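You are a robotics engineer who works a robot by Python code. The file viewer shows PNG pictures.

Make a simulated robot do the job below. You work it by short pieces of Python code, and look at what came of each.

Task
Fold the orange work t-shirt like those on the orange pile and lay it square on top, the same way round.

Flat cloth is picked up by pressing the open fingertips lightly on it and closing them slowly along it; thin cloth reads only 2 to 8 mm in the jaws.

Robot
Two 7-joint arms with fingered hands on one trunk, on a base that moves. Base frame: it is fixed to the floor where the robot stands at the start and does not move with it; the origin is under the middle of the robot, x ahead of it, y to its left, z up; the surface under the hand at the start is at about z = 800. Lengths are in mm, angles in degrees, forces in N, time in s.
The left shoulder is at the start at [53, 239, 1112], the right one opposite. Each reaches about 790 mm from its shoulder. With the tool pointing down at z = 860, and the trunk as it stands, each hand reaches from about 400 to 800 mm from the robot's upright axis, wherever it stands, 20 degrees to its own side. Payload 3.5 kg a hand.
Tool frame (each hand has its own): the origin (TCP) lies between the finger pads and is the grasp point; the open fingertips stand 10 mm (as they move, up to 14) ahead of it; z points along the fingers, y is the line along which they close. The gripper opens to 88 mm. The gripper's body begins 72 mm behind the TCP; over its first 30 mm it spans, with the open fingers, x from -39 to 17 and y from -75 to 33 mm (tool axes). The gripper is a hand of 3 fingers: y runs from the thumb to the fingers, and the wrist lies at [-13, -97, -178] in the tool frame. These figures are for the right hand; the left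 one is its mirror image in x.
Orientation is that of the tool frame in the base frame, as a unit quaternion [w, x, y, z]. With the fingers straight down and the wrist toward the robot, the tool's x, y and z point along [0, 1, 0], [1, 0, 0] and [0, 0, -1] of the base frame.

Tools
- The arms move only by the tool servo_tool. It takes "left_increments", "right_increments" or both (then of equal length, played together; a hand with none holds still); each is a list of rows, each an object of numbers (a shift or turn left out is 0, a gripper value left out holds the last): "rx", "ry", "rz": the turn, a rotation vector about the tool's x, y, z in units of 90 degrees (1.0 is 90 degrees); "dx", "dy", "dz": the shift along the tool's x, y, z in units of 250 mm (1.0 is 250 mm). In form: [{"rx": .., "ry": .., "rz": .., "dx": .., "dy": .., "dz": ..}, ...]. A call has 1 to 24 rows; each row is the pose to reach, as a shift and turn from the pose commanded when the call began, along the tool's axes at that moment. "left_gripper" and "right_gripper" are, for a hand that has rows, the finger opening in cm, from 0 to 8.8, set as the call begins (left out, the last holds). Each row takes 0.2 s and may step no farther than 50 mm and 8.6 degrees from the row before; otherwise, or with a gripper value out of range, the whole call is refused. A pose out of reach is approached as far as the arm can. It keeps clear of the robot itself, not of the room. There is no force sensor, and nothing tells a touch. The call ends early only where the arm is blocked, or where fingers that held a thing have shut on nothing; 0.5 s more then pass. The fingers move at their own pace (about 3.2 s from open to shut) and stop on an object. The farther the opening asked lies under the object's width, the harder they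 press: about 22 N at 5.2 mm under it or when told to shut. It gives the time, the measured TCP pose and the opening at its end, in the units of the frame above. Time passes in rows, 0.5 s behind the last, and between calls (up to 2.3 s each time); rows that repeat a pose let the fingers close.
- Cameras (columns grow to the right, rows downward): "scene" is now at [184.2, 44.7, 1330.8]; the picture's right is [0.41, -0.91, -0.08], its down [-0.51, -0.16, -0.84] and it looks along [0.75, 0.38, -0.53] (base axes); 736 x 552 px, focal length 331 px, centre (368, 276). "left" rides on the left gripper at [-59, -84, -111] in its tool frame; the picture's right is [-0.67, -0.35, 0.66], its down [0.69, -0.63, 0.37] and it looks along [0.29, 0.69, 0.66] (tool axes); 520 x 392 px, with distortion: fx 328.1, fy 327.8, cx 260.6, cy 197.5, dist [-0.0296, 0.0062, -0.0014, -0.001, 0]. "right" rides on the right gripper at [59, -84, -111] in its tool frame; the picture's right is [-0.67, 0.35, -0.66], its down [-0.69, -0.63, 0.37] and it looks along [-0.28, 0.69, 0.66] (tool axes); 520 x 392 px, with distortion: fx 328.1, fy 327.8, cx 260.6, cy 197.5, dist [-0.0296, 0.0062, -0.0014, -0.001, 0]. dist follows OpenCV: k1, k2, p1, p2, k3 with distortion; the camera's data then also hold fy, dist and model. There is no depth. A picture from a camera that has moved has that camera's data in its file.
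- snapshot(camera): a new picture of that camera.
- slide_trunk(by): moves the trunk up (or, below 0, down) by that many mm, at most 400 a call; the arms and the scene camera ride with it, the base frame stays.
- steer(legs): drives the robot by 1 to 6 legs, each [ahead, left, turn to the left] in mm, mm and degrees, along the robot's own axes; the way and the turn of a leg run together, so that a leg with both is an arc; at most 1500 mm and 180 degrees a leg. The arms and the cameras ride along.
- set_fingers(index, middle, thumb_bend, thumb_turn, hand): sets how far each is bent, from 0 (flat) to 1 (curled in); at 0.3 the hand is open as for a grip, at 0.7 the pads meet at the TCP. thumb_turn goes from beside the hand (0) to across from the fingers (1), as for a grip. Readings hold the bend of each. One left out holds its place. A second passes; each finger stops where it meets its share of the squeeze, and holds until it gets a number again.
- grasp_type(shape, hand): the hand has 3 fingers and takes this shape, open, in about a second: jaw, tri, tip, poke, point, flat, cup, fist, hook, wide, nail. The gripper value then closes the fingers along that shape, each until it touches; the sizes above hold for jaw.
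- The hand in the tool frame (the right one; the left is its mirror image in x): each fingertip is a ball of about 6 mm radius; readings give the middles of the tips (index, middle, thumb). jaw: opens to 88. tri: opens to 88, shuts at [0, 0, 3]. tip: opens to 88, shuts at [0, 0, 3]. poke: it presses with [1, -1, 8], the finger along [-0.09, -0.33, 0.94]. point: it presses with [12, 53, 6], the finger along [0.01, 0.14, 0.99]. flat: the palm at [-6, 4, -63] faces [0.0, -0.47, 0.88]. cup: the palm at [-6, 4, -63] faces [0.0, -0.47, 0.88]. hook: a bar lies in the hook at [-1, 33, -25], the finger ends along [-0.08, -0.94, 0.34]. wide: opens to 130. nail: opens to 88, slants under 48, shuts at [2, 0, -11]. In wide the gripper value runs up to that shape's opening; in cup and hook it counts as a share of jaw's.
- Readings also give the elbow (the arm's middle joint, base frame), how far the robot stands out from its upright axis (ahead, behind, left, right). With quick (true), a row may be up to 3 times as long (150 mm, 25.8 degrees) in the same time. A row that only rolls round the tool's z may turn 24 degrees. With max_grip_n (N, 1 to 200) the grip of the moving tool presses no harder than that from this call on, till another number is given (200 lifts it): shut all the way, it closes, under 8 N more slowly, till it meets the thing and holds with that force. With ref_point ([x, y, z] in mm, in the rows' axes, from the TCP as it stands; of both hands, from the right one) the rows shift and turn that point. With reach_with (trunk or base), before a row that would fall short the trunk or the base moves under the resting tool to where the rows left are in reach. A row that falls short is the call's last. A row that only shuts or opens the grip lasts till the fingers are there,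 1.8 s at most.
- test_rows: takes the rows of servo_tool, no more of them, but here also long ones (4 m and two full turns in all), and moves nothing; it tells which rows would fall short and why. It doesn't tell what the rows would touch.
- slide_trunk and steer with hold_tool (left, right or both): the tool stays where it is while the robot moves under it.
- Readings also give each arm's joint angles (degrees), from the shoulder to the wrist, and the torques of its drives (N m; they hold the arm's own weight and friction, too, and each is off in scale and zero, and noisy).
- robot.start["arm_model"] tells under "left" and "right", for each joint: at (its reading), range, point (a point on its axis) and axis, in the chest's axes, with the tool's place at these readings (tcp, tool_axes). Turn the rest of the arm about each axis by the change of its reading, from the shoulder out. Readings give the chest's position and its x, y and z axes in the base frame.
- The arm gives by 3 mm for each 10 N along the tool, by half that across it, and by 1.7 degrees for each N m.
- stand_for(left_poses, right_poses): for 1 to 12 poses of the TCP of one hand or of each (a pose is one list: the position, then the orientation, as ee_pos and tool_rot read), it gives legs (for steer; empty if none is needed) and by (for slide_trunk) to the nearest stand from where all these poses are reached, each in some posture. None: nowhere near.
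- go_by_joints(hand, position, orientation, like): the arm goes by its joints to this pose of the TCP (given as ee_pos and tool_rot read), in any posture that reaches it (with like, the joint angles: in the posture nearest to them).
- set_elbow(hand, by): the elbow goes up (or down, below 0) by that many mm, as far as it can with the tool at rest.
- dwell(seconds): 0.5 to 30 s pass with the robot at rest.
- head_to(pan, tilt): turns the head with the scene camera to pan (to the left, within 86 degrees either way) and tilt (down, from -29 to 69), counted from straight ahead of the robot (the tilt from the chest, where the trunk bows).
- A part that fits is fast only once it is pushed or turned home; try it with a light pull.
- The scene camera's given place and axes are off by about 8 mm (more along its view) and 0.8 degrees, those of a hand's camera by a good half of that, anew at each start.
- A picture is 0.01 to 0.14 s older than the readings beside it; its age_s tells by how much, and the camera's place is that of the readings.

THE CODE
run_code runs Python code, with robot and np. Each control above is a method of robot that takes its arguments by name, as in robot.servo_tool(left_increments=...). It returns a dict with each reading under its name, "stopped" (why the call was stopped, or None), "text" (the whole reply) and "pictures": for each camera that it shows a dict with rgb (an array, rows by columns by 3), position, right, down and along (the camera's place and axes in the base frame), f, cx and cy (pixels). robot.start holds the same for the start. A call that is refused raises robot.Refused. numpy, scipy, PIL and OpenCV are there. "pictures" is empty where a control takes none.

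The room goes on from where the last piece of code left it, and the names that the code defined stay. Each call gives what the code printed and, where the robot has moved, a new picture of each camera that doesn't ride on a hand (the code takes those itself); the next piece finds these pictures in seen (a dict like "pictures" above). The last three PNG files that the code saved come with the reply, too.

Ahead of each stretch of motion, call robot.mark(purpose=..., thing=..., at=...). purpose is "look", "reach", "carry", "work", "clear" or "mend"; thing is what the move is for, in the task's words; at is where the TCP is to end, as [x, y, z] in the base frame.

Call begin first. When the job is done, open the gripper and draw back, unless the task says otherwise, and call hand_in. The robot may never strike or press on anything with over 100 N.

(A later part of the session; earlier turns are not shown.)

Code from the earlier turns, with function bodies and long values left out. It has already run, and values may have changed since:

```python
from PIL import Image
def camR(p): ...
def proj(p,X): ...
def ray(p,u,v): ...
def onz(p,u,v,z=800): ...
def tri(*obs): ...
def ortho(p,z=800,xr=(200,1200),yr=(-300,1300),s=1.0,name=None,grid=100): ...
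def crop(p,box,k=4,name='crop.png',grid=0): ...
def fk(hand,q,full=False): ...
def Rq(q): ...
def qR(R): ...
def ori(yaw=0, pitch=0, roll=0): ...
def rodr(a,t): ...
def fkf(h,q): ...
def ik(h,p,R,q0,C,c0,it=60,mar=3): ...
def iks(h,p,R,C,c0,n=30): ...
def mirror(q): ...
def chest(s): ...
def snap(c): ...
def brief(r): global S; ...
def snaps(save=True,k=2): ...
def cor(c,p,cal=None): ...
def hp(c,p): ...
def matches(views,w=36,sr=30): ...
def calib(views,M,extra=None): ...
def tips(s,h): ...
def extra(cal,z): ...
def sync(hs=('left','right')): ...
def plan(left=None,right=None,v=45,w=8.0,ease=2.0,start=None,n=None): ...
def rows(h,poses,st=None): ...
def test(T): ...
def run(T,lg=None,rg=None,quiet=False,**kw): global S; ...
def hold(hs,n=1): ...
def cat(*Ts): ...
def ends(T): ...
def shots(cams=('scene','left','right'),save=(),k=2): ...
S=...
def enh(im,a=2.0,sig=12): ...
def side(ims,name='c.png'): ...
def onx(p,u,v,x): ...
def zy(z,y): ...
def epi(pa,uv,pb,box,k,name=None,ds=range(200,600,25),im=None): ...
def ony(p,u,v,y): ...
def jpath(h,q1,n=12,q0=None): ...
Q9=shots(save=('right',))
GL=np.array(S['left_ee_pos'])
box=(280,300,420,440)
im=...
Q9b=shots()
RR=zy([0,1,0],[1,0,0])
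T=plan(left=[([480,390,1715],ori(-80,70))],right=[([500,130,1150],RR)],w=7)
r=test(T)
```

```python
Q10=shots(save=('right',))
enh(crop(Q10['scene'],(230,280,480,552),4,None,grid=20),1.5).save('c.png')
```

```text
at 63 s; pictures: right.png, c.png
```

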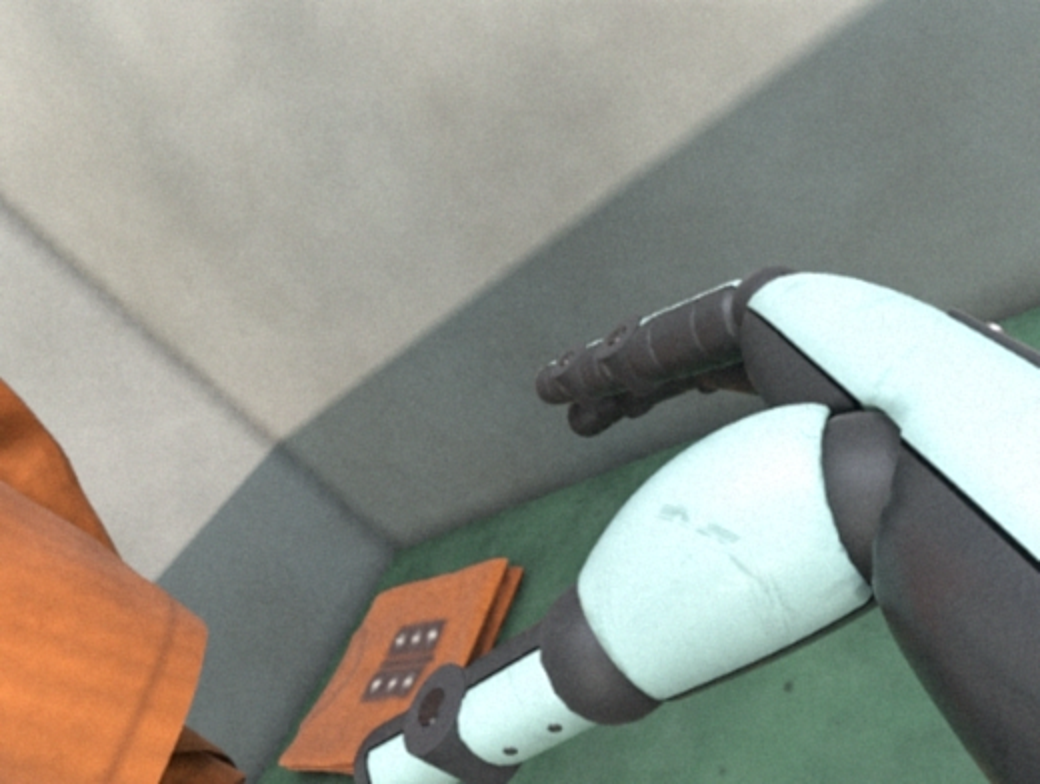

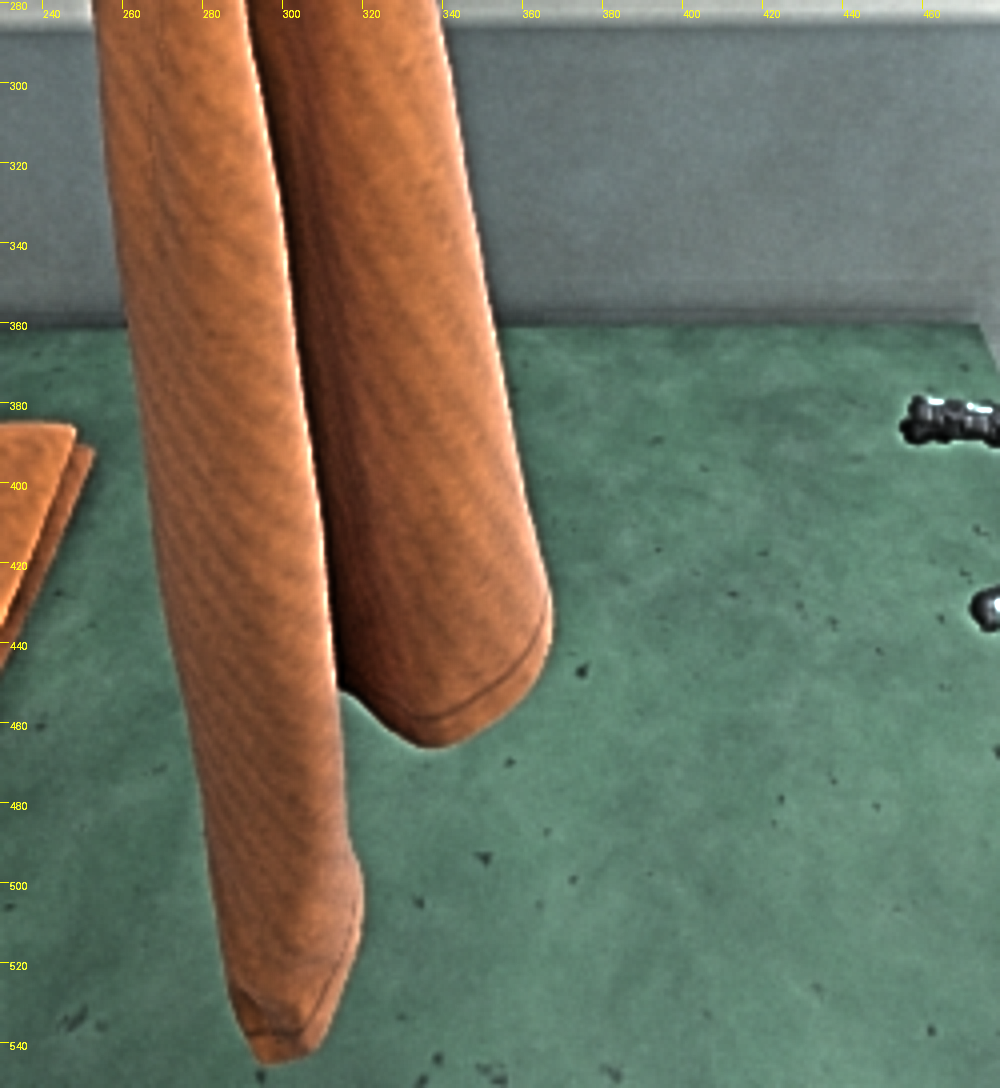

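```python
GL=np.array(S['left_ee_pos'])
box=(290,380,420,490)
im=enh(crop(Q10['scene'],box,7,None,grid=20),1.5)
for uv in [(103,313),(98,345),(82,390)]:
    im=epi(Q10['right'],uv,Q10['scene'],box,7,im=im,ds=range(200,400,15))
side([im,enh(crop(Q10['right'],(0,170,140,392),4.5,None,grid=20),2)])
for s_ in range(245,380,15):
    X=Q10['right']['position']+ray(Q10['right'],103,313)*s_; print(s_,X.round(),np.linalg.norm(X-GL).round(),(Q10['right']['position']+ray(Q10['right'],98,345)*s_).round(),(Q10['right']['position']+ray(Q10['right'],82,390)*s_).round())
crop(Q10['scene'],(210,0,400,290),3.5,'c2.png',grid=20)
```

```text
245 [ 480.  253. 1168.] 565.0 [ 464.  255. 1158.] [ 441.  256. 1149.]
260 [ 484.  267. 1165.] 565.0 [ 467.  269. 1154.] [ 442.  271. 1145.]
275 [ 488.  282. 1162.] 565.0 [ 470.  283. 1151.] [ 443.  285. 1141.]
290 [ 492.  296. 1159.] 566.0 [ 473.  298. 1147.] [ 445.  299. 1137.]
305 [ 496.  310. 1156.] 566.0 [ 476.  312. 1144.] [ 446.  314. 1133.]
320 [ 500.  324. 1153.] 568.0 [ 478.  326. 1140.] [ 448.  328. 1129.]
335 [ 503.  338. 1150.] 569.0 [ 481.  341. 1137.] [ 449.  342. 1125.]
350 [ 507.  353. 1147.] 571.0 [ 484.  355. 1133.] [ 451.  357. 1121.]
365 [ 511.  367. 1145.] 574.0 [ 487.  369. 1129.] [ 452.  371. 1117.]
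at 63 s; pictures: c.png, c2.png
```

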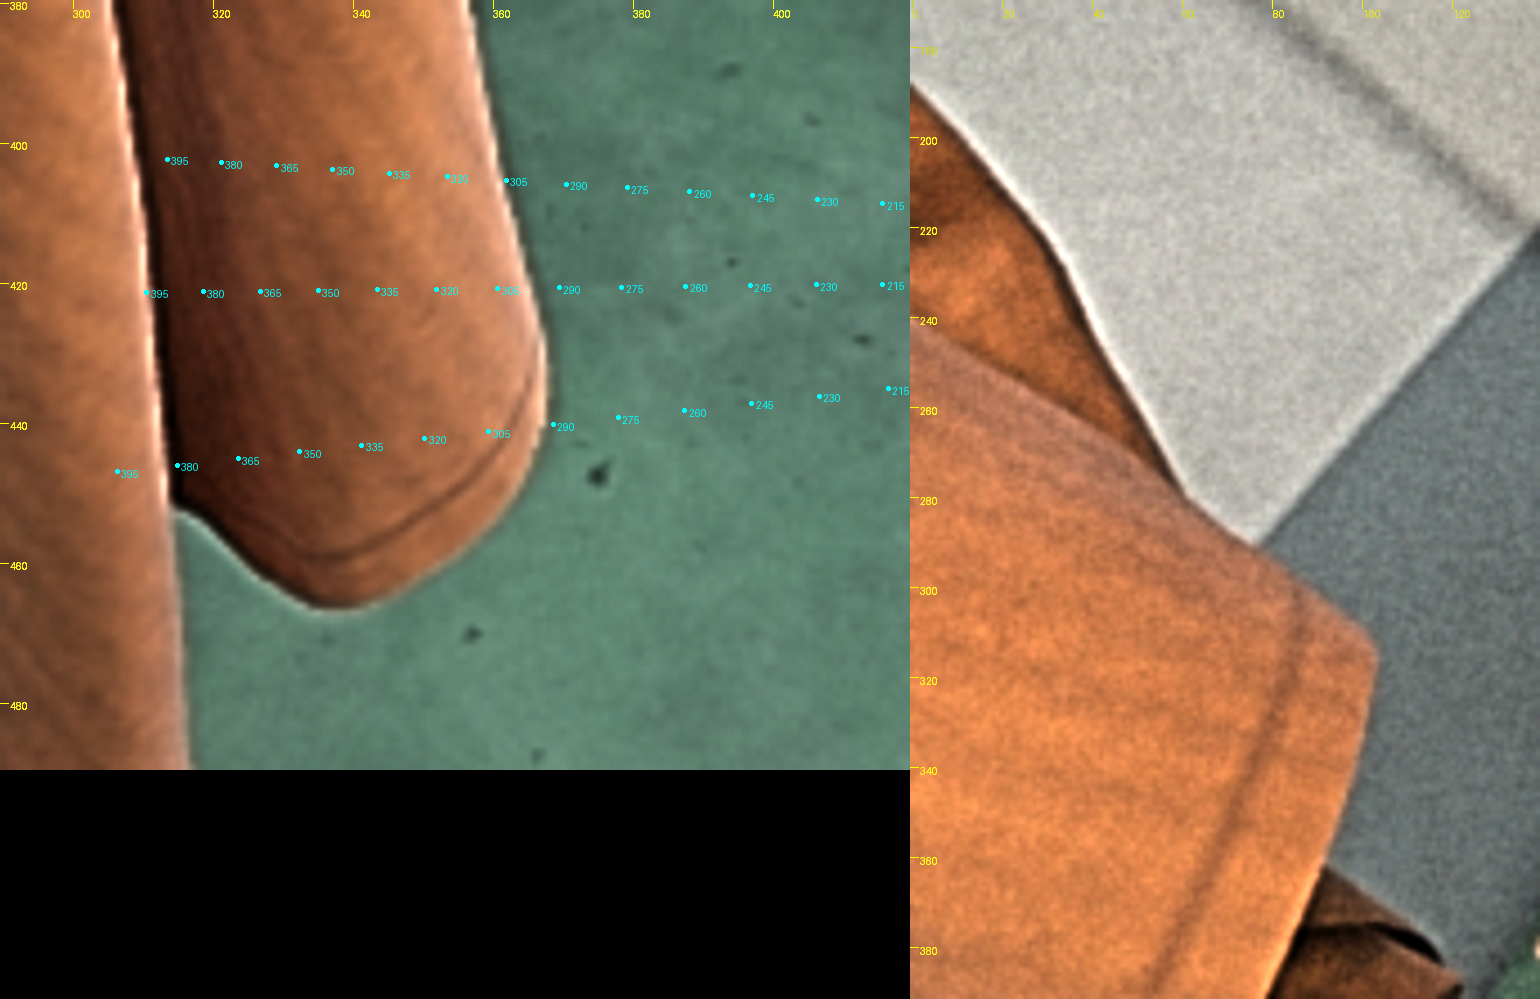

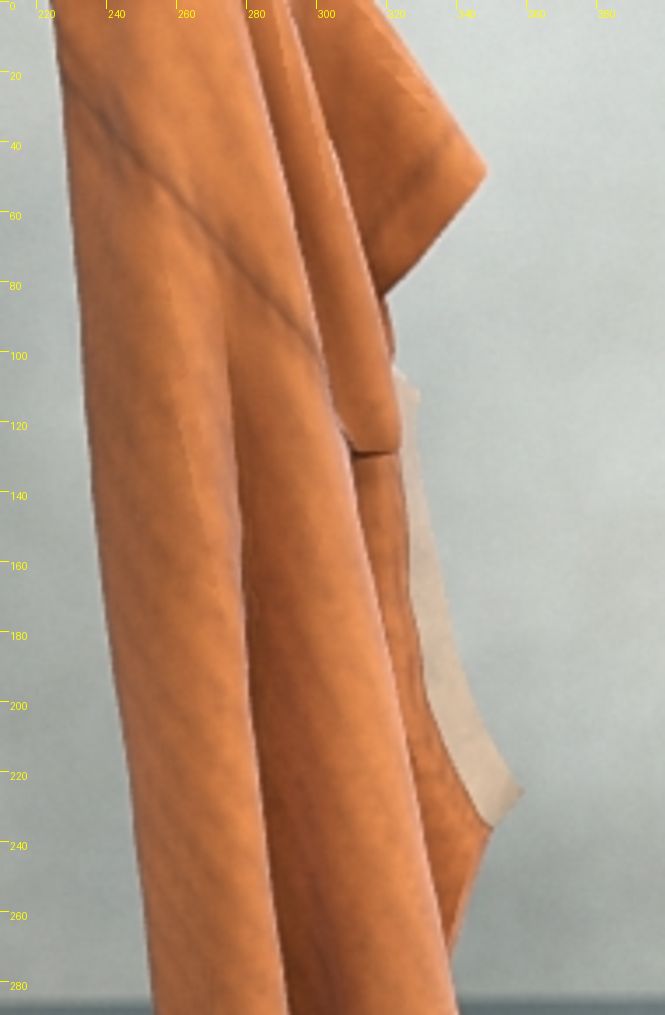

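```python
T=plan(left=[([480,390,1725],ori(-108,100))],w=6); r=test(T)
if 'every row' in r['text']:
    robot.mark(purpose='work',thing='turn the hanging orange t-shirt to bring its hem corner round',at=[480,390,1725])
    run(T)
```

```text
9 rows: every row is in reach
left fingertips at the last pose, as now bent (base frame): [[473.0, 385.0, 1730.0], [489.0, 382.0, 1728.0], [476.0, 382.0, 1717.0]]
t 66.6 stopped None base [1.2, 298.1, 0.0] trunk [-430.0, 24.0] chest [-26.1, 295.7, 1357.8] head [0.0, 25.1]
  left [479.4, 386.7, 1726.5] [0.756, 0.635, -0.102, -0.121] open 0.0 q [90.8, 12.9, 27.2, 51.2, 146.8, -81.6, -15.5] el [331.0, 514.0, 1403.0]
  right [497.1, 130.9, 1150.9] [0.5, -0.5, -0.499, -0.5] open 87.0 q [13.6, 25.6, -2.5, 91.3, 119.2, -55.1, 32.3] el [113.0, -68.0, 1102.0]
  ! left joints allow a turn about the tool's z of: [20.0, -140.0]
at 67 s; pictures: scene
```

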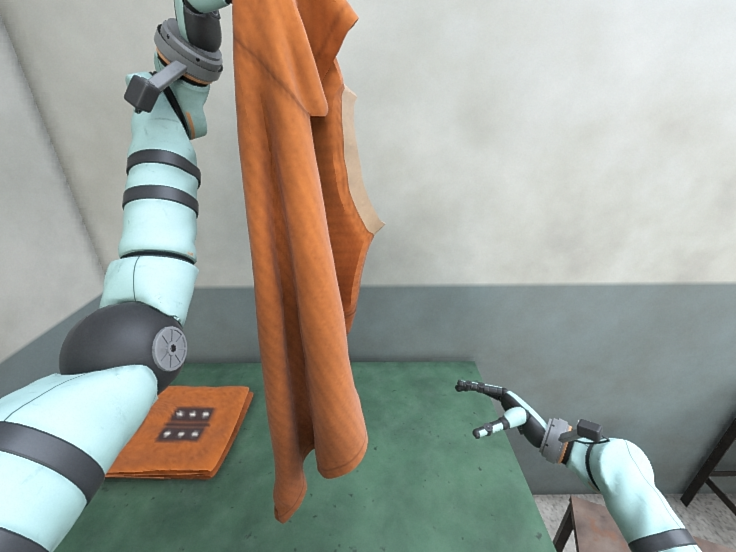

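```python
Q11=shots(save=('right',))
enh(crop(Q11['scene'],(230,280,480,552),4,None,grid=20),1.5).save('c.png')
```

```text
at 67 s; pictures: right.png, c.png
```

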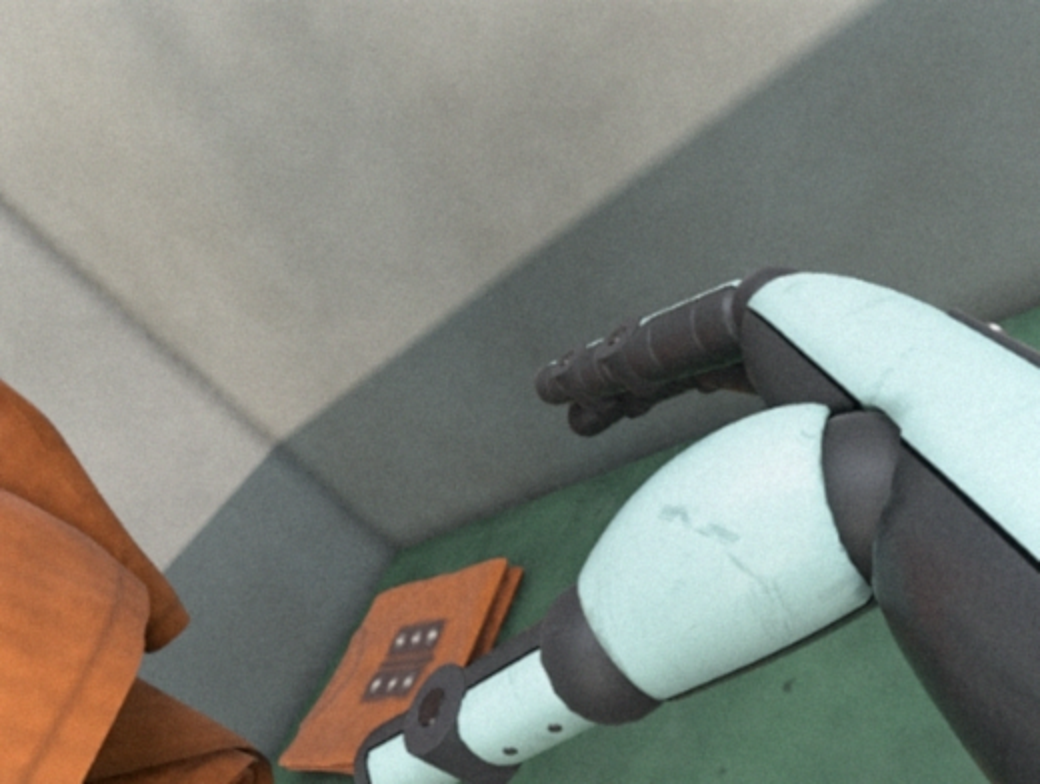

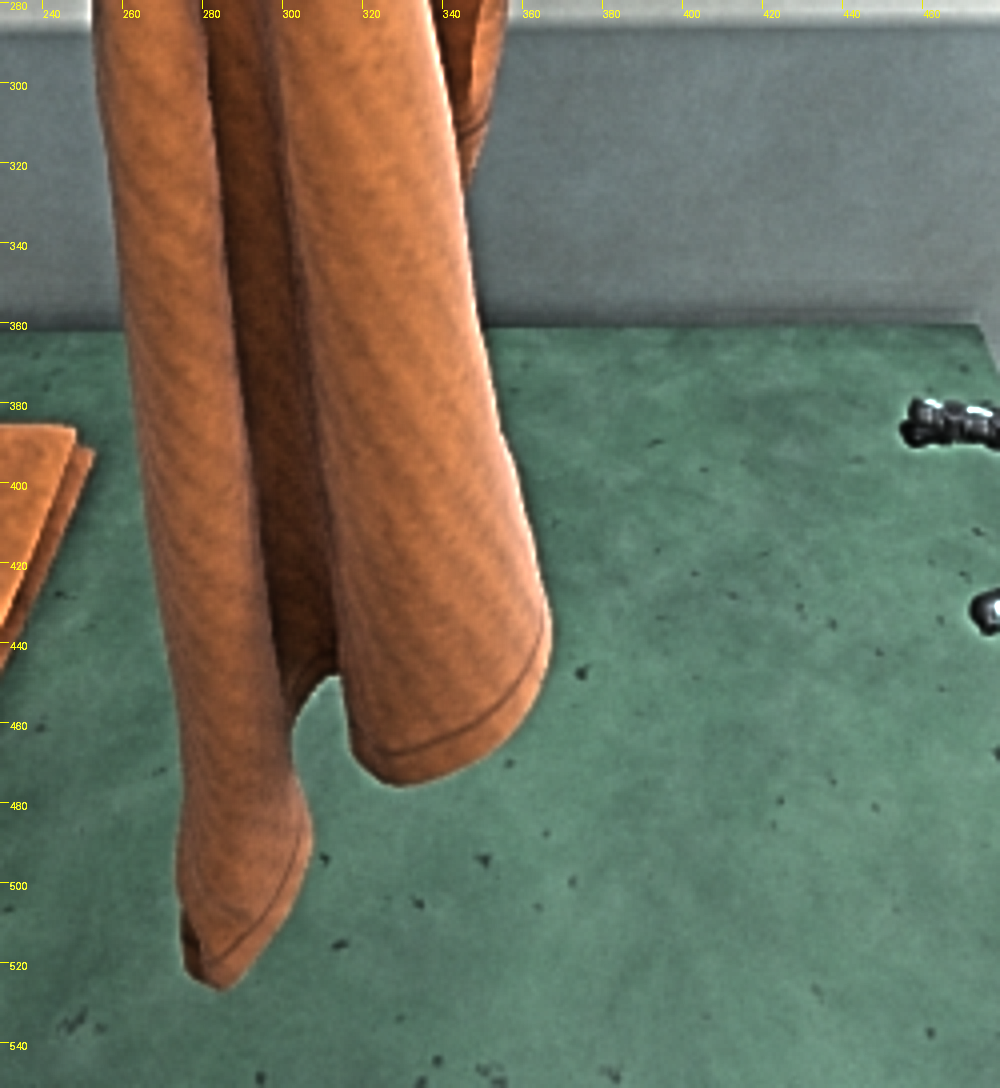

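```python
C,c0=chest(S)
for z,y in [([0.6,0,0.8],[0,1,0]),([0.5,0.3,0.8],[-0.4,1,0]),([0.4,0.5,0.75],[0.5,0.5,-0.6]),([0,0.6,0.8],[1,0,0]),([0.3,0.6,0.7],[1,0,-0.3]),([0.6,0.3,0.7],[0.3,-1,0]),([0.8,0.3,0.5],[-0.3,1,0]),([0.9,0.3,0.3],[-0.3,1,0])]:
    R=zy(z,y); q,e,el=ik('right',[470,290,1130],R,S['right_joint angles'],C,c0,it=150); print(z,y,q.round(),round(e,1),el.round())
for uv in [(74,305),(68,345),(42,390)]:
    print([( (Q11['right']['position']+ray(Q11['right'],*uv)*s_).round().tolist(),proj(Q11['scene'],Q11['right']['position']+ray(Q11['right'],*uv)*s_).round().tolist()) for s_ in (285,300,315,330)])
```

```text
[0.6, 0, 0.8] [0, 1, 0] [ 10.  -9. -11.  70. 161. -69. 112.] 0.0 [  88.  111. 1070.]
[0.5, 0.3, 0.8] [-0.4, 1, 0] [ 21.  -3.  -7.  59. 160. -94. 141.] 0.0 [ 144.   82. 1085.]
[0.4, 0.5, 0.75] [0.5, 0.5, -0.6] [  7.   6. -23.  91. 126. -28.  77.] 0.2 [  75.   36. 1062.]
[0, 0.6, 0.8] [1, 0, 0] [ 15. -17.   6.  60. 156. -74.   2.] 0.0 [ 110.  146. 1086.]
[0.3, 0.6, 0.7] [1, 0, -0.3] [  0. -20.  -4.  84. 128. -40.  17.] 0.0 [  41.  158. 1076.]
[0.6, 0.3, 0.7] [0.3, -1, 0] [ -2. -20.  -5.  86. 161. -42. -62.] 110.4 [  31.  159. 1075.]
[0.8, 0.3, 0.5] [-0.3, 1, 0] [ 13.  15. -31.  88. 161. -40. 135.] 0.0 [ 108.   -6. 1077.]
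[0.9, 0.3, 0.3] [-0.3, 1, 0] [ 15.  23. -38.  99. 156. -18. 142.] 0.0 [ 117.  -43. 1090.]
[([485.0, 295.0, 1180.0], [370.0, 401.0]), ([488.0, 310.0, 1178.0], [361.0, 400.0]), ([492.0, 324.0, 1176.0], [353.0, 399.0]), ([495.0, 339.0, 1174.0], [344.0, 398.0])]
[([462.0, 298.0, 1164.0], [369.0, 419.0]), ([465.0, 312.0, 1162.0], [360.0, 419.0]), ([467.0, 327.0, 1159.0], [351.0, 419.0]), ([469.0, 341.0, 1156.0], [342.0, 419.0])]
[([434.0, 300.0, 1159.0], [368.0, 438.0]), ([435.0, 315.0, 1156.0], [358.0, 438.0]), ([435.0, 329.0, 1153.0], [348.0, 439.0]), ([436.0, 344.0, 1150.0], [339.0, 440.0])]
at 67 s; pictures: none, as the robot has not moved
```

```python
RB=zy([0.6,0.15,0.78],[0,1,0])
T=plan(right=[([450,200,1085],zy([0.3,0.75,0.55],[0.8,0.1,-0.6])),([425,285,1090],RB)]); r=test(T)
```

```text
21 rows: every row is in reach
right fingertips at the last pose, as now bent (base frame): [[424.0, 335.0, 1086.0], [413.0, 337.0, 1095.0], [427.0, 238.0, 1098.0]]
at 68 s; pictures: scene
```

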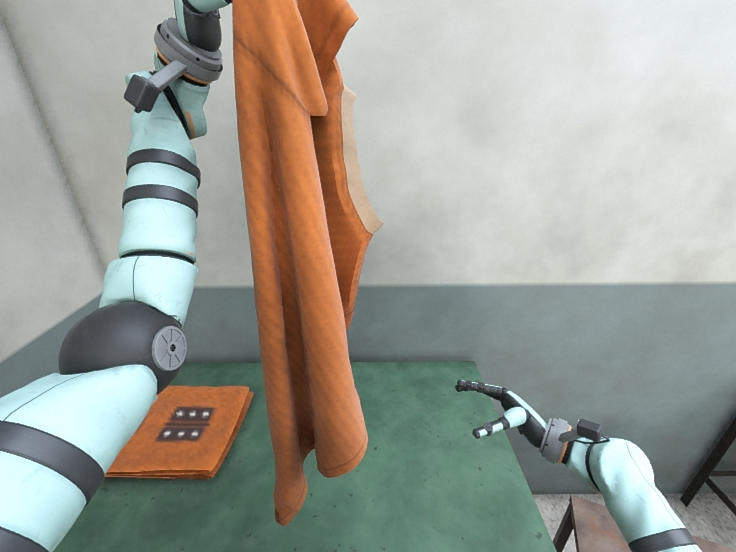

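```python
robot.mark(purpose='reach',thing='hem corner of the orange t-shirt',at=[425,285,1090])
run(T,rg=7.0)
Q12=shots(save=('right',))
```

```text
t 72.7 stopped None base [1.2, 298.1, 0.0] trunk [-430.0, 24.0] chest [-26.2, 296.9, 1356.8] head [0.0, 25.1]
  left [479.6, 388.1, 1726.6] [0.756, 0.635, -0.102, -0.122] open 0.0 q [91.1, 13.1, 27.1, 50.7, 146.8, -81.6, -15.6] el [331.0, 514.0, 1404.0]
  right [422.8, 287.9, 1091.2] [0.943, -0.07, 0.324, 0.024] open 67.3 q [3.2, -0.4, -19.9, 75.6, 162.0, -68.0, 111.6] el [55.0, 69.0, 1059.0]
  ! right joints allow a turn about the tool's z of: [20.0, -30.0]
at 73 s; pictures: scene, right.png
```

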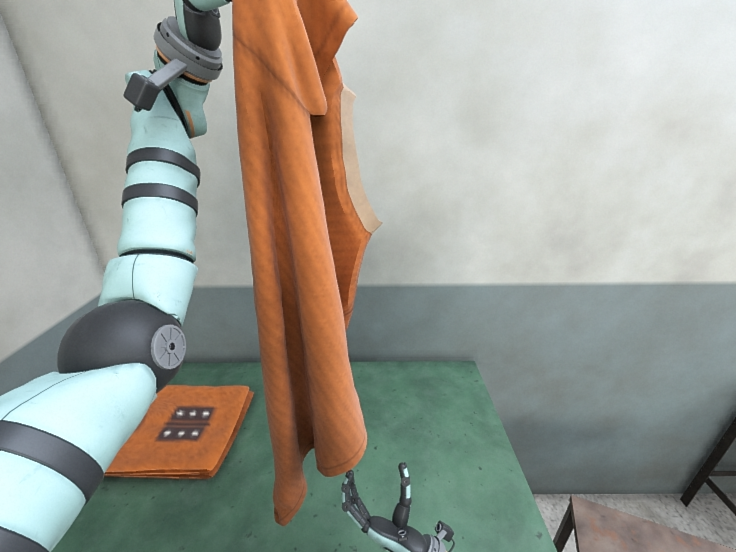

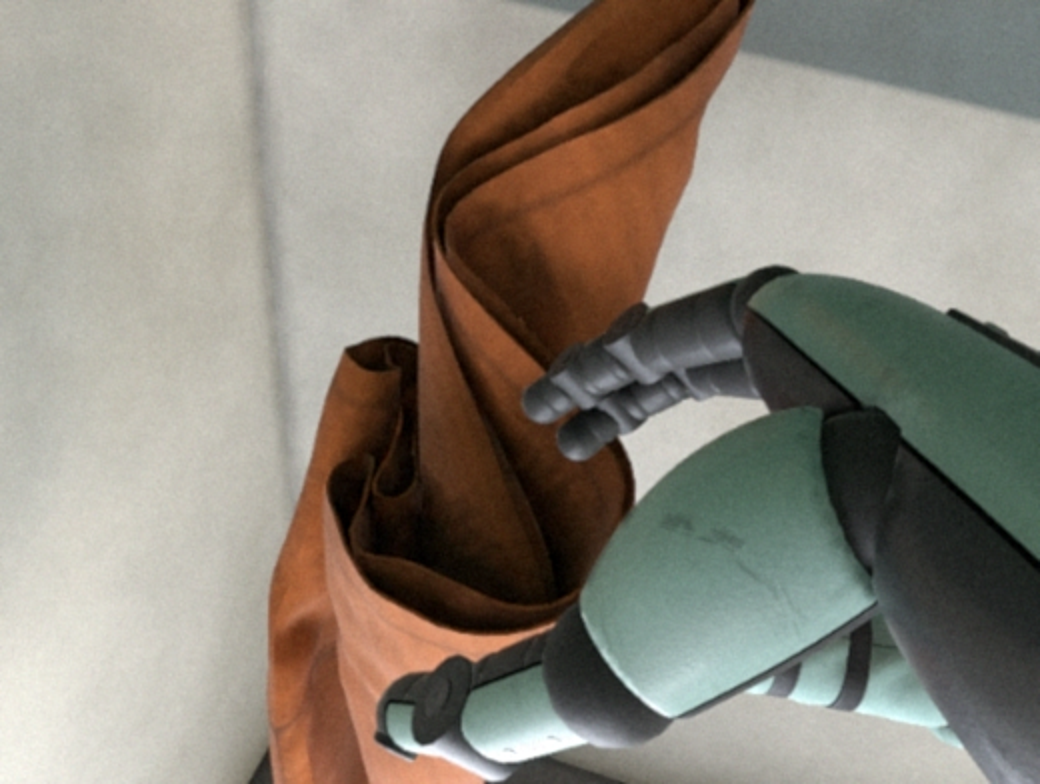

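```python
box=(120,150,330,350)
im=crop(Q12['right'],box,5.5,None,grid=20); im=Image.fromarray((255*(np.array(im)/255.)**0.6).astype(np.uint8))
for uv in [(74,305),(68,345),(42,390)]:
    im=epi(Q11['right'],uv,Q12['right'],box,5.5,im=im,ds=range(270,400,15))
im.save('c.png')
for uv in [(185,228),(164,245),(176,275)]:
    print(uv,[(Q12['right']['position']+ray(Q12['right'],*uv)*s_).round().tolist() for s_ in (250,270,290,310)])
```

```text
(185, 228) [[487.0, 354.0, 1151.0], [493.0, 367.0, 1165.0], [499.0, 380.0, 1179.0], [504.0, 393.0, 1193.0]]
(164, 245) [[497.0, 339.0, 1159.0], [504.0, 351.0, 1174.0], [510.0, 363.0, 1188.0], [517.0, 375.0, 1203.0]]
(176, 275) [[482.0, 328.0, 1173.0], [488.0, 339.0, 1189.0], [493.0, 350.0, 1205.0], [498.0, 361.0, 1221.0]]
at 73 s; pictures: c.png
```

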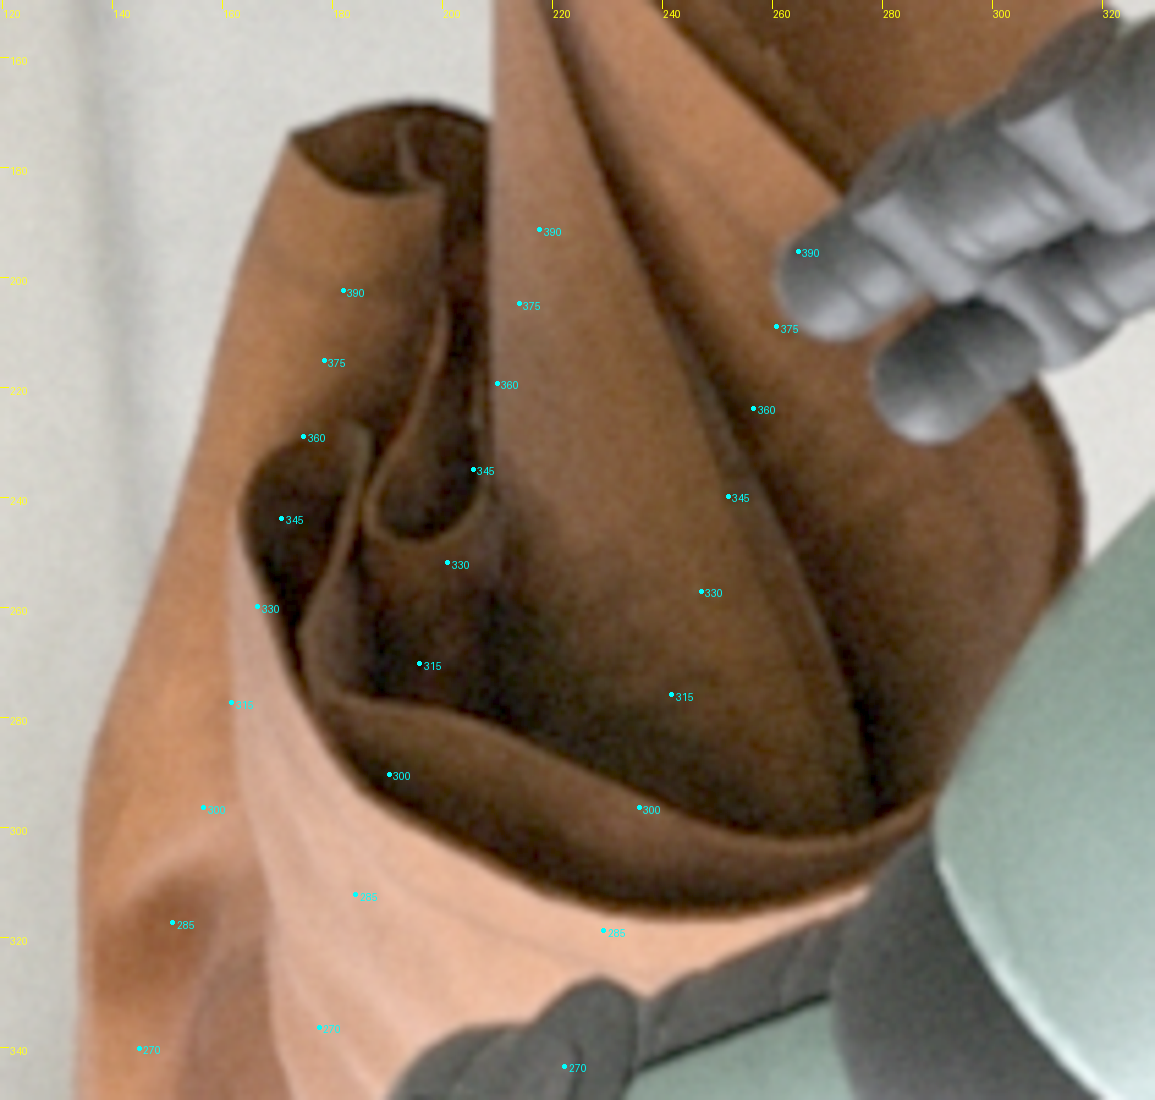

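```python
C,c0=chest(S)
for z,y in [([0.5,0.3,0.8],[-0.5,0.87,0]),([0.5,0.5,0.7],[-0.7,0.7,0]),([0.4,0.4,0.8],[-0.7,0.7,0]),([0.6,0.5,0.6],[-0.7,0.7,0]),([0.6,0.4,0.7],[-0.6,0.8,0]),([0.7,0.3,0.65],[-0.6,0.8,0.2]),([0.6,0.2,0.77],[-0.6,0.8,0.2])]:
    R=zy(z,y); 
    for pt in ([497,350,1195],np.array([497,350,1195])-50*R[:,2]):
        q,e,el=ik('right',pt,R,S['right_joint angles'],C,c0,it=150); print(z,y,q.round(),round(e,1),el.round())
```

```text
[0.5, 0.3, 0.8] [-0.5, 0.87, 0] [ 30.  -6. -11.  58. 161. -85. 142.] 0.0 [ 182.  108. 1108.]
[0.5, 0.3, 0.8] [-0.5, 0.87, 0] [ 24.  -7.  -9.  57. 161. -92. 143.] 0.0 [ 158.  105. 1095.]
[0.5, 0.5, 0.7] [-0.7, 0.7, 0] [ 34.  -1. -13.  57. 161. -90. 163.] 0.0 [ 203.   88. 1119.]
[0.5, 0.5, 0.7] [-0.7, 0.7, 0] [ 27.  -1. -11.  59. 161. -96. 165.] 0.1 [ 175.   78. 1100.]
[0.4, 0.4, 0.8] [-0.7, 0.7, 0] [  40.  -10.    5.   40.  161. -113.  163.] 0.1 [ 221.  129. 1144.]
[0.4, 0.4, 0.8] [-0.7, 0.7, 0] [  37.  -10.   10.   38.  161. -123.  166.] 0.0 [ 208.  125. 1131.]
[0.6, 0.5, 0.6] [-0.7, 0.7, 0] [ 30.   5. -23.  68. 161. -71. 160.] 0.3 [ 190.   56. 1108.]
[0.6, 0.5, 0.6] [-0.7, 0.7, 0] [ 22.   7. -22.  73. 161. -75. 161.] 0.0 [ 156.   40. 1089.]
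[0.6, 0.4, 0.7] [-0.6, 0.8, 0] [ 28.   1. -19.  66. 161. -73. 150.] 0.1 [ 179.   76. 1102.]
[0.6, 0.4, 0.7] [-0.6, 0.8, 0] [ 21.   1. -19.  69. 161. -78. 151.] 0.0 [ 147.   66. 1085.]
[0.7, 0.3, 0.65] [-0.6, 0.8, 0.2] [ 24.  -5. -16.  68. 161. -71. 155.] 0.0 [ 157.  100. 1093.]
[0.7, 0.3, 0.65] [-0.6, 0.8, 0.2] [ 16.  -4. -16.  71. 161. -75. 155.] 0.0 [ 122.   92. 1076.]
[0.6, 0.2, 0.77] [-0.6, 0.8, 0.2] [ 29. -15.   1.  53. 161. -94. 155.] 0.2 [ 171.  146. 1113.]
[0.6, 0.2, 0.77] [-0.6, 0.8, 0.2] [  23.  -16.    2.   53.  161. -101.  156.] 0.0 [ 146.  145. 1099.]
at 73 s; pictures: none, as the robot has not moved
```

```python
RB2=zy([0.42,0.33,0.84],[-0.6,0.8,0])
tg=np.array([497,349,1196.])
T=plan(right=[(tg-55*RB2[:,2],RB2)],v=30,w=7); r=test(T)
T2=plan(right=[(tg,RB2)],v=25,start=ends(T)); test(cat(T,T2))
if 'every row' in r['text']:
    robot.mark(purpose='reach',thing='hem corner of the orange t-shirt',at=tg.tolist())
    run(T,rg=5.0)
Q13=shots()
im=Image.fromarray((255*(Q13['right']['rgb']/255.)**0.6).astype(np.uint8)).resize((1300,980),Image.BICUBIC); im.save('right.png')
```

```text
7 rows: every row is in reach
right fingertips at the last pose, as now bent (base frame): [[451.0, 369.0, 1151.0], [442.0, 362.0, 1159.0], [497.0, 300.0, 1153.0]]
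12 rows: every row is in reach
right fingertips at the last pose, as now bent (base frame): [[475.0, 387.0, 1197.0], [466.0, 380.0, 1206.0], [520.0, 318.0, 1200.0]]
t 74.8 stopped None base [1.2, 298.1, 0.0] trunk [-430.0, 24.0] chest [-25.7, 297.0, 1356.9] head [0.0, 25.1]
  left [479.3, 388.2, 1726.6] [0.756, 0.635, -0.102, -0.121] open 0.0 q [90.9, 13.0, 27.1, 51.2, 146.7, -81.4, -15.5] el [331.0, 514.0, 1403.0]
  right [471.9, 333.2, 1150.8] [0.911, -0.091, 0.264, 0.303] open 49.0 q [31.0, -9.2, 0.5, 45.0, 163.6, -111.1, 152.3] el [184.0, 121.0, 1114.0]
  ! right joints allow a turn about the tool's z of: [10.0, -10.0]
at 75 s; pictures: scene, right.png
```

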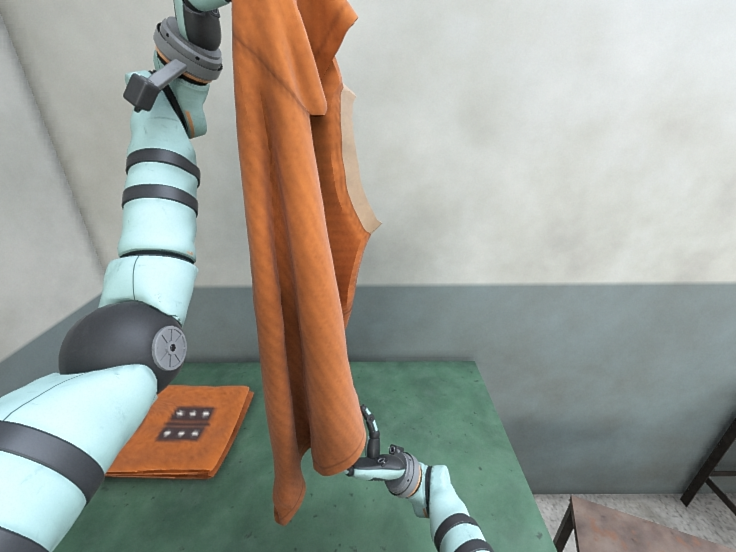

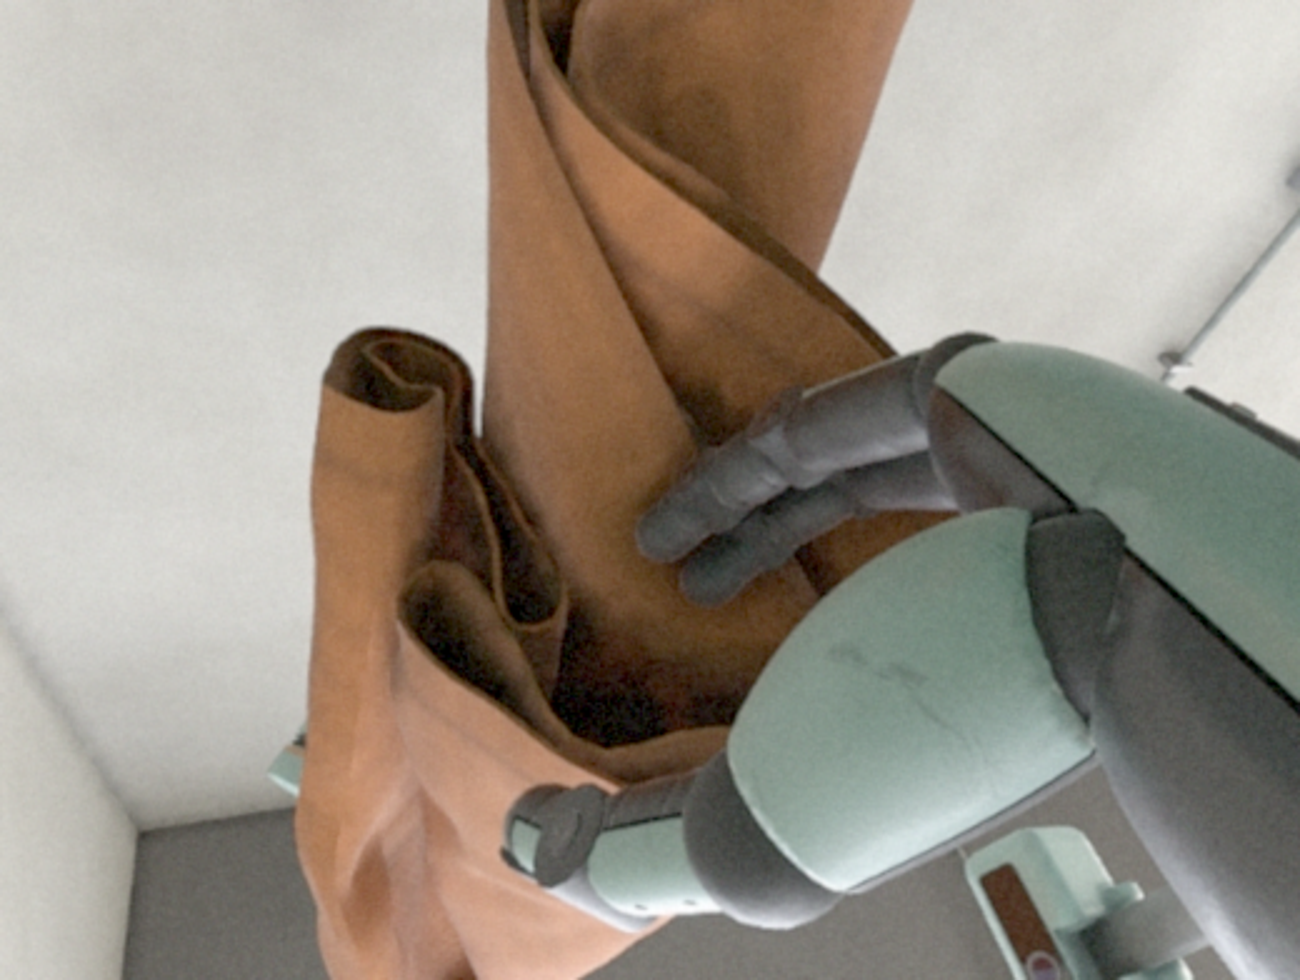

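```python
box=(130,190,290,340)
im=crop(Q13['right'],box,6,None,grid=20); im=Image.fromarray((255*(np.array(im)/255.)**0.6).astype(np.uint8))
for uv in [(183,227),(164,243),(175,275)]:
    im=epi(Q12['right'],uv,Q13['right'],box,6,im=im,ds=range(230,340,10))
im.save('c.png')
for uv in [(183,227),(164,243),(175,275)]:
    print(uv,[(Q12['right']['position']+ray(Q12['right'],*uv)*s_).round().tolist() for s_ in (250,260,270,280,290)])
```

```text
(183, 227) [[489.0, 354.0, 1150.0], [492.0, 360.0, 1157.0], [495.0, 367.0, 1164.0], [498.0, 373.0, 1171.0], [501.0, 380.0, 1178.0]]
(164, 243) [[497.0, 340.0, 1158.0], [501.0, 346.0, 1165.0], [504.0, 352.0, 1173.0], [507.0, 358.0, 1180.0], [511.0, 364.0, 1187.0]]
(175, 275) [[483.0, 328.0, 1173.0], [486.0, 333.0, 1181.0], [488.0, 339.0, 1189.0], [491.0, 344.0, 1197.0], [494.0, 350.0, 1205.0]]
at 75 s; pictures: c.png
```

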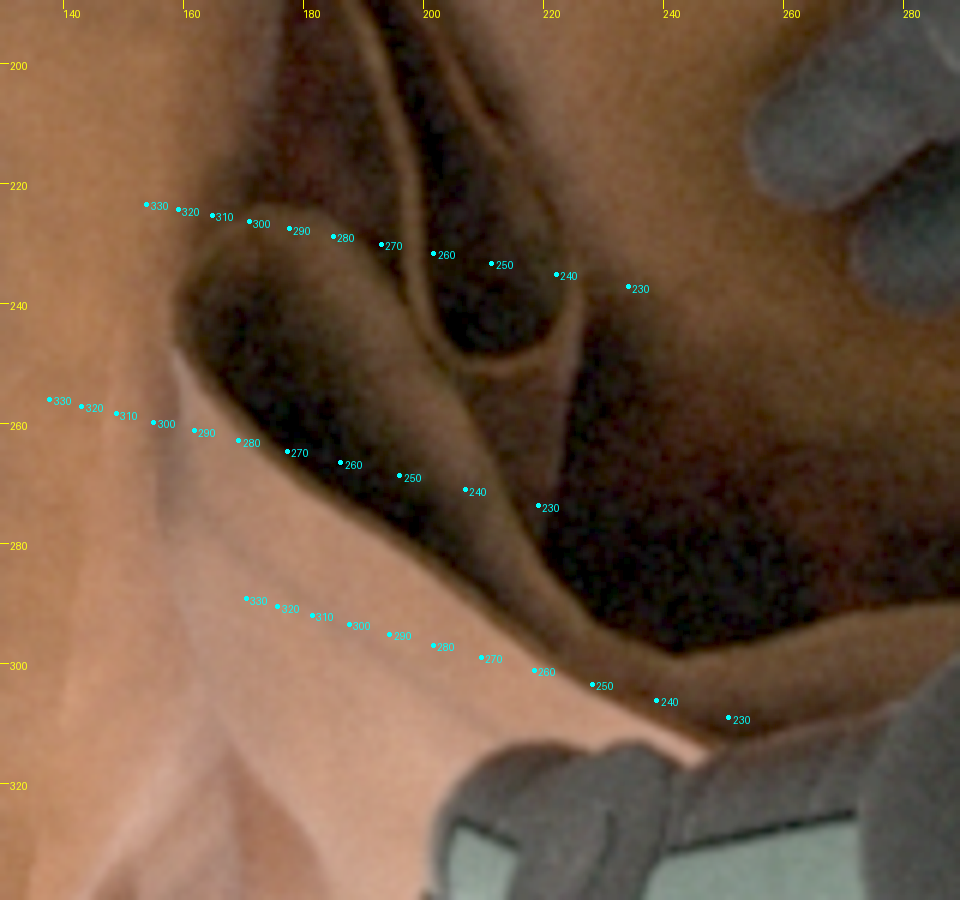

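```python
print(tri((Q12['right'],197,248),(Q13['right'],212,252)))
print(tri((Q12['right'],188,240),(Q13['right'],200,240)))
print(tri((Q12['right'],172,174),(Q13['right'],130,152),(Q11['right'],93,312)))
print(tri((Q12['right'],199,184),(Q13['right'],175,156)))
```

```text
(array([ 482.39331954,  365.93354116, 1184.27128897]), [1.0925898197410577, 1.0925898197410113])
(array([ 490.02492145,  367.73143836, 1177.07023137]), [0.9985322963371236, 0.9985322963370755])
(array([ 521.17790226,  406.59982653, 1145.30289855]), [2.3264740027204156, 2.0815242243421967, 3.9230649057879803])
(array([ 499.53142252,  409.92091313, 1151.37130649]), [0.48390396456811985, 0.4839039645682082])
at 75 s; pictures: none, as the robot has not moved
```

```python
T=plan(right=[([480,333,1194],RB2),([503,318,1199],RB2),([524,312,1203],RB2)],v=18); r=test(T)
if 'every row' in r['text']:
    robot.mark(purpose='reach',thing='hem corner of the orange t-shirt',at=[524,312,1203])
    run(T,rg=3.8)
Q14=shots()
def gam(p,name,k=2.5,g=0.6):
    im=Image.fromarray((255*(p['rgb']/255.)**g).astype(np.uint8)); im.resize((int(im.width*k),int(im.height*k)),Image.BICUBIC).save(name)
gam(Q14['right'],'right.png'); crop(Q14['scene'],(270,340,450,520),5,'c.png',grid=20)
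```

```text
8 rows: every row is in reach
right fingertips at the last pose, as now bent (base frame): [[508.0, 341.0, 1204.0], [499.0, 335.0, 1213.0], [541.0, 289.0, 1207.0]]
t 77.6 stopped None base [1.2, 298.1, 0.0] trunk [-430.0, 24.0] chest [-25.2, 297.0, 1356.7] head [0.0, 25.1]
  left [479.7, 388.2, 1726.6] [0.756, 0.635, -0.102, -0.122] open 0.0 q [91.0, 13.0, 27.1, 51.2, 146.7, -81.4, -15.5] el [331.0, 514.0, 1403.0]
  right [522.5, 313.6, 1204.4] [0.911, -0.091, 0.265, 0.303] open 38.9 q [39.6, -5.7, 3.2, 43.1, 164.7, -107.6, 156.3] el [223.0, 111.0, 1140.0]
  ! right joints allow a turn about the tool's z of: [10.0, -30.0]
at 78 s; pictures: scene, right.png, c.png
```

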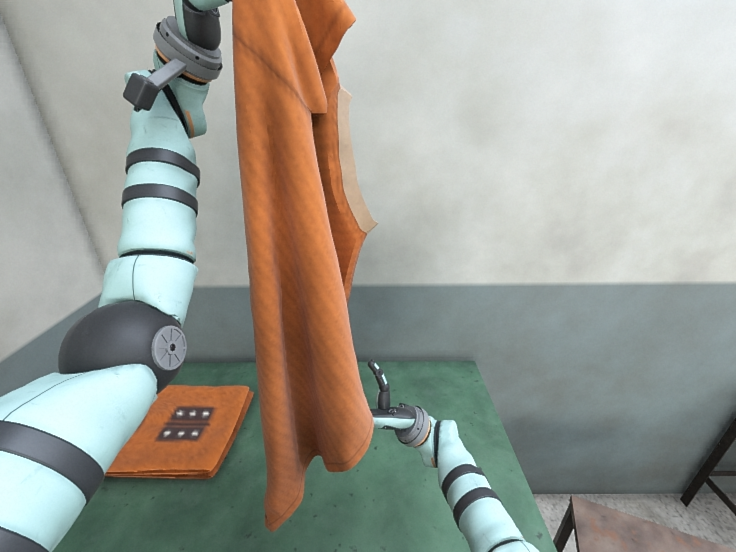

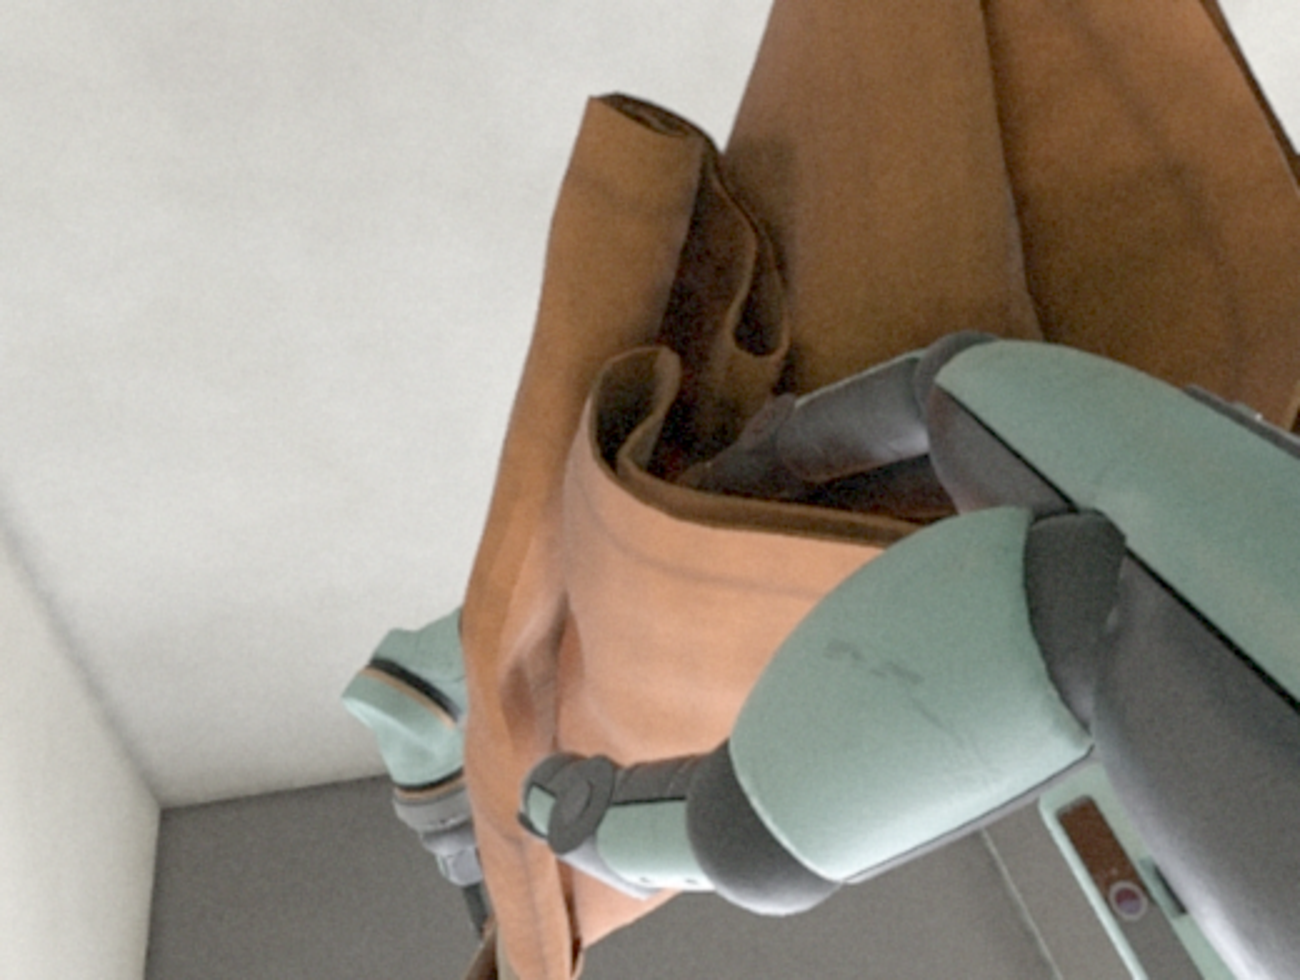

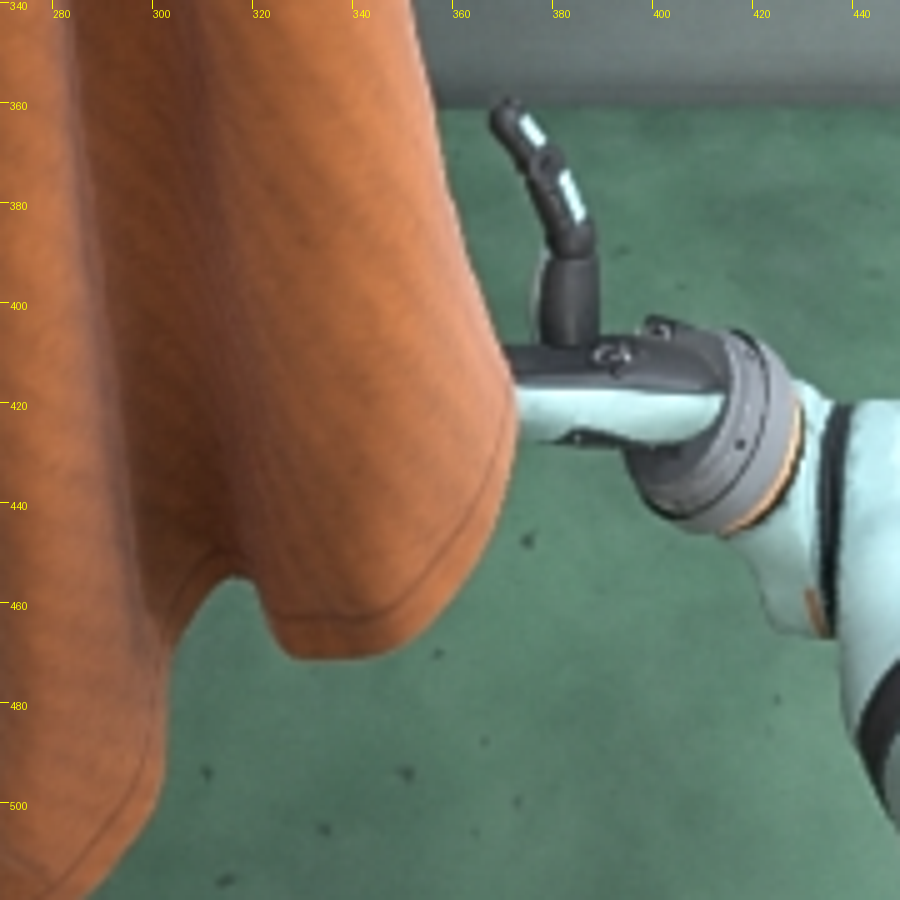

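```python
T=cat(plan(right=[([532,303,1203],RB2)],n=2)); run(T,rg=0,quiet=True); run(hold(['right'],1),rg=0)
print(S['right_fingertips'])
Q15=shots(); gam(Q15['right'],'right.png')
```

```text
t 81.4 stopped None base [1.2, 298.1, 0.0] trunk [-430.0, 24.0] chest [-25.1, 296.9, 1356.7] head [0.0, 25.1]
  left [479.8, 388.1, 1726.6] [0.756, 0.635, -0.102, -0.121] open 0.0 q [91.0, 13.0, 27.1, 51.2, 146.7, -81.4, -15.5] el [331.0, 514.0, 1403.0]
  right [530.0, 304.0, 1204.3] [0.911, -0.091, 0.265, 0.303] open 4.9 q [41.5, -5.3, 6.3, 39.9, 164.7, -110.7, 157.9] el [230.0, 109.0, 1147.0]
  ! right joints allow a turn about the tool's z of: [10.0, -30.0]
[[4.6, 7.3, 3.5], [-9.8, 4.7, 4.3], [0.3, -11.4, 2.0]]
at 81 s; pictures: scene, right.png
```

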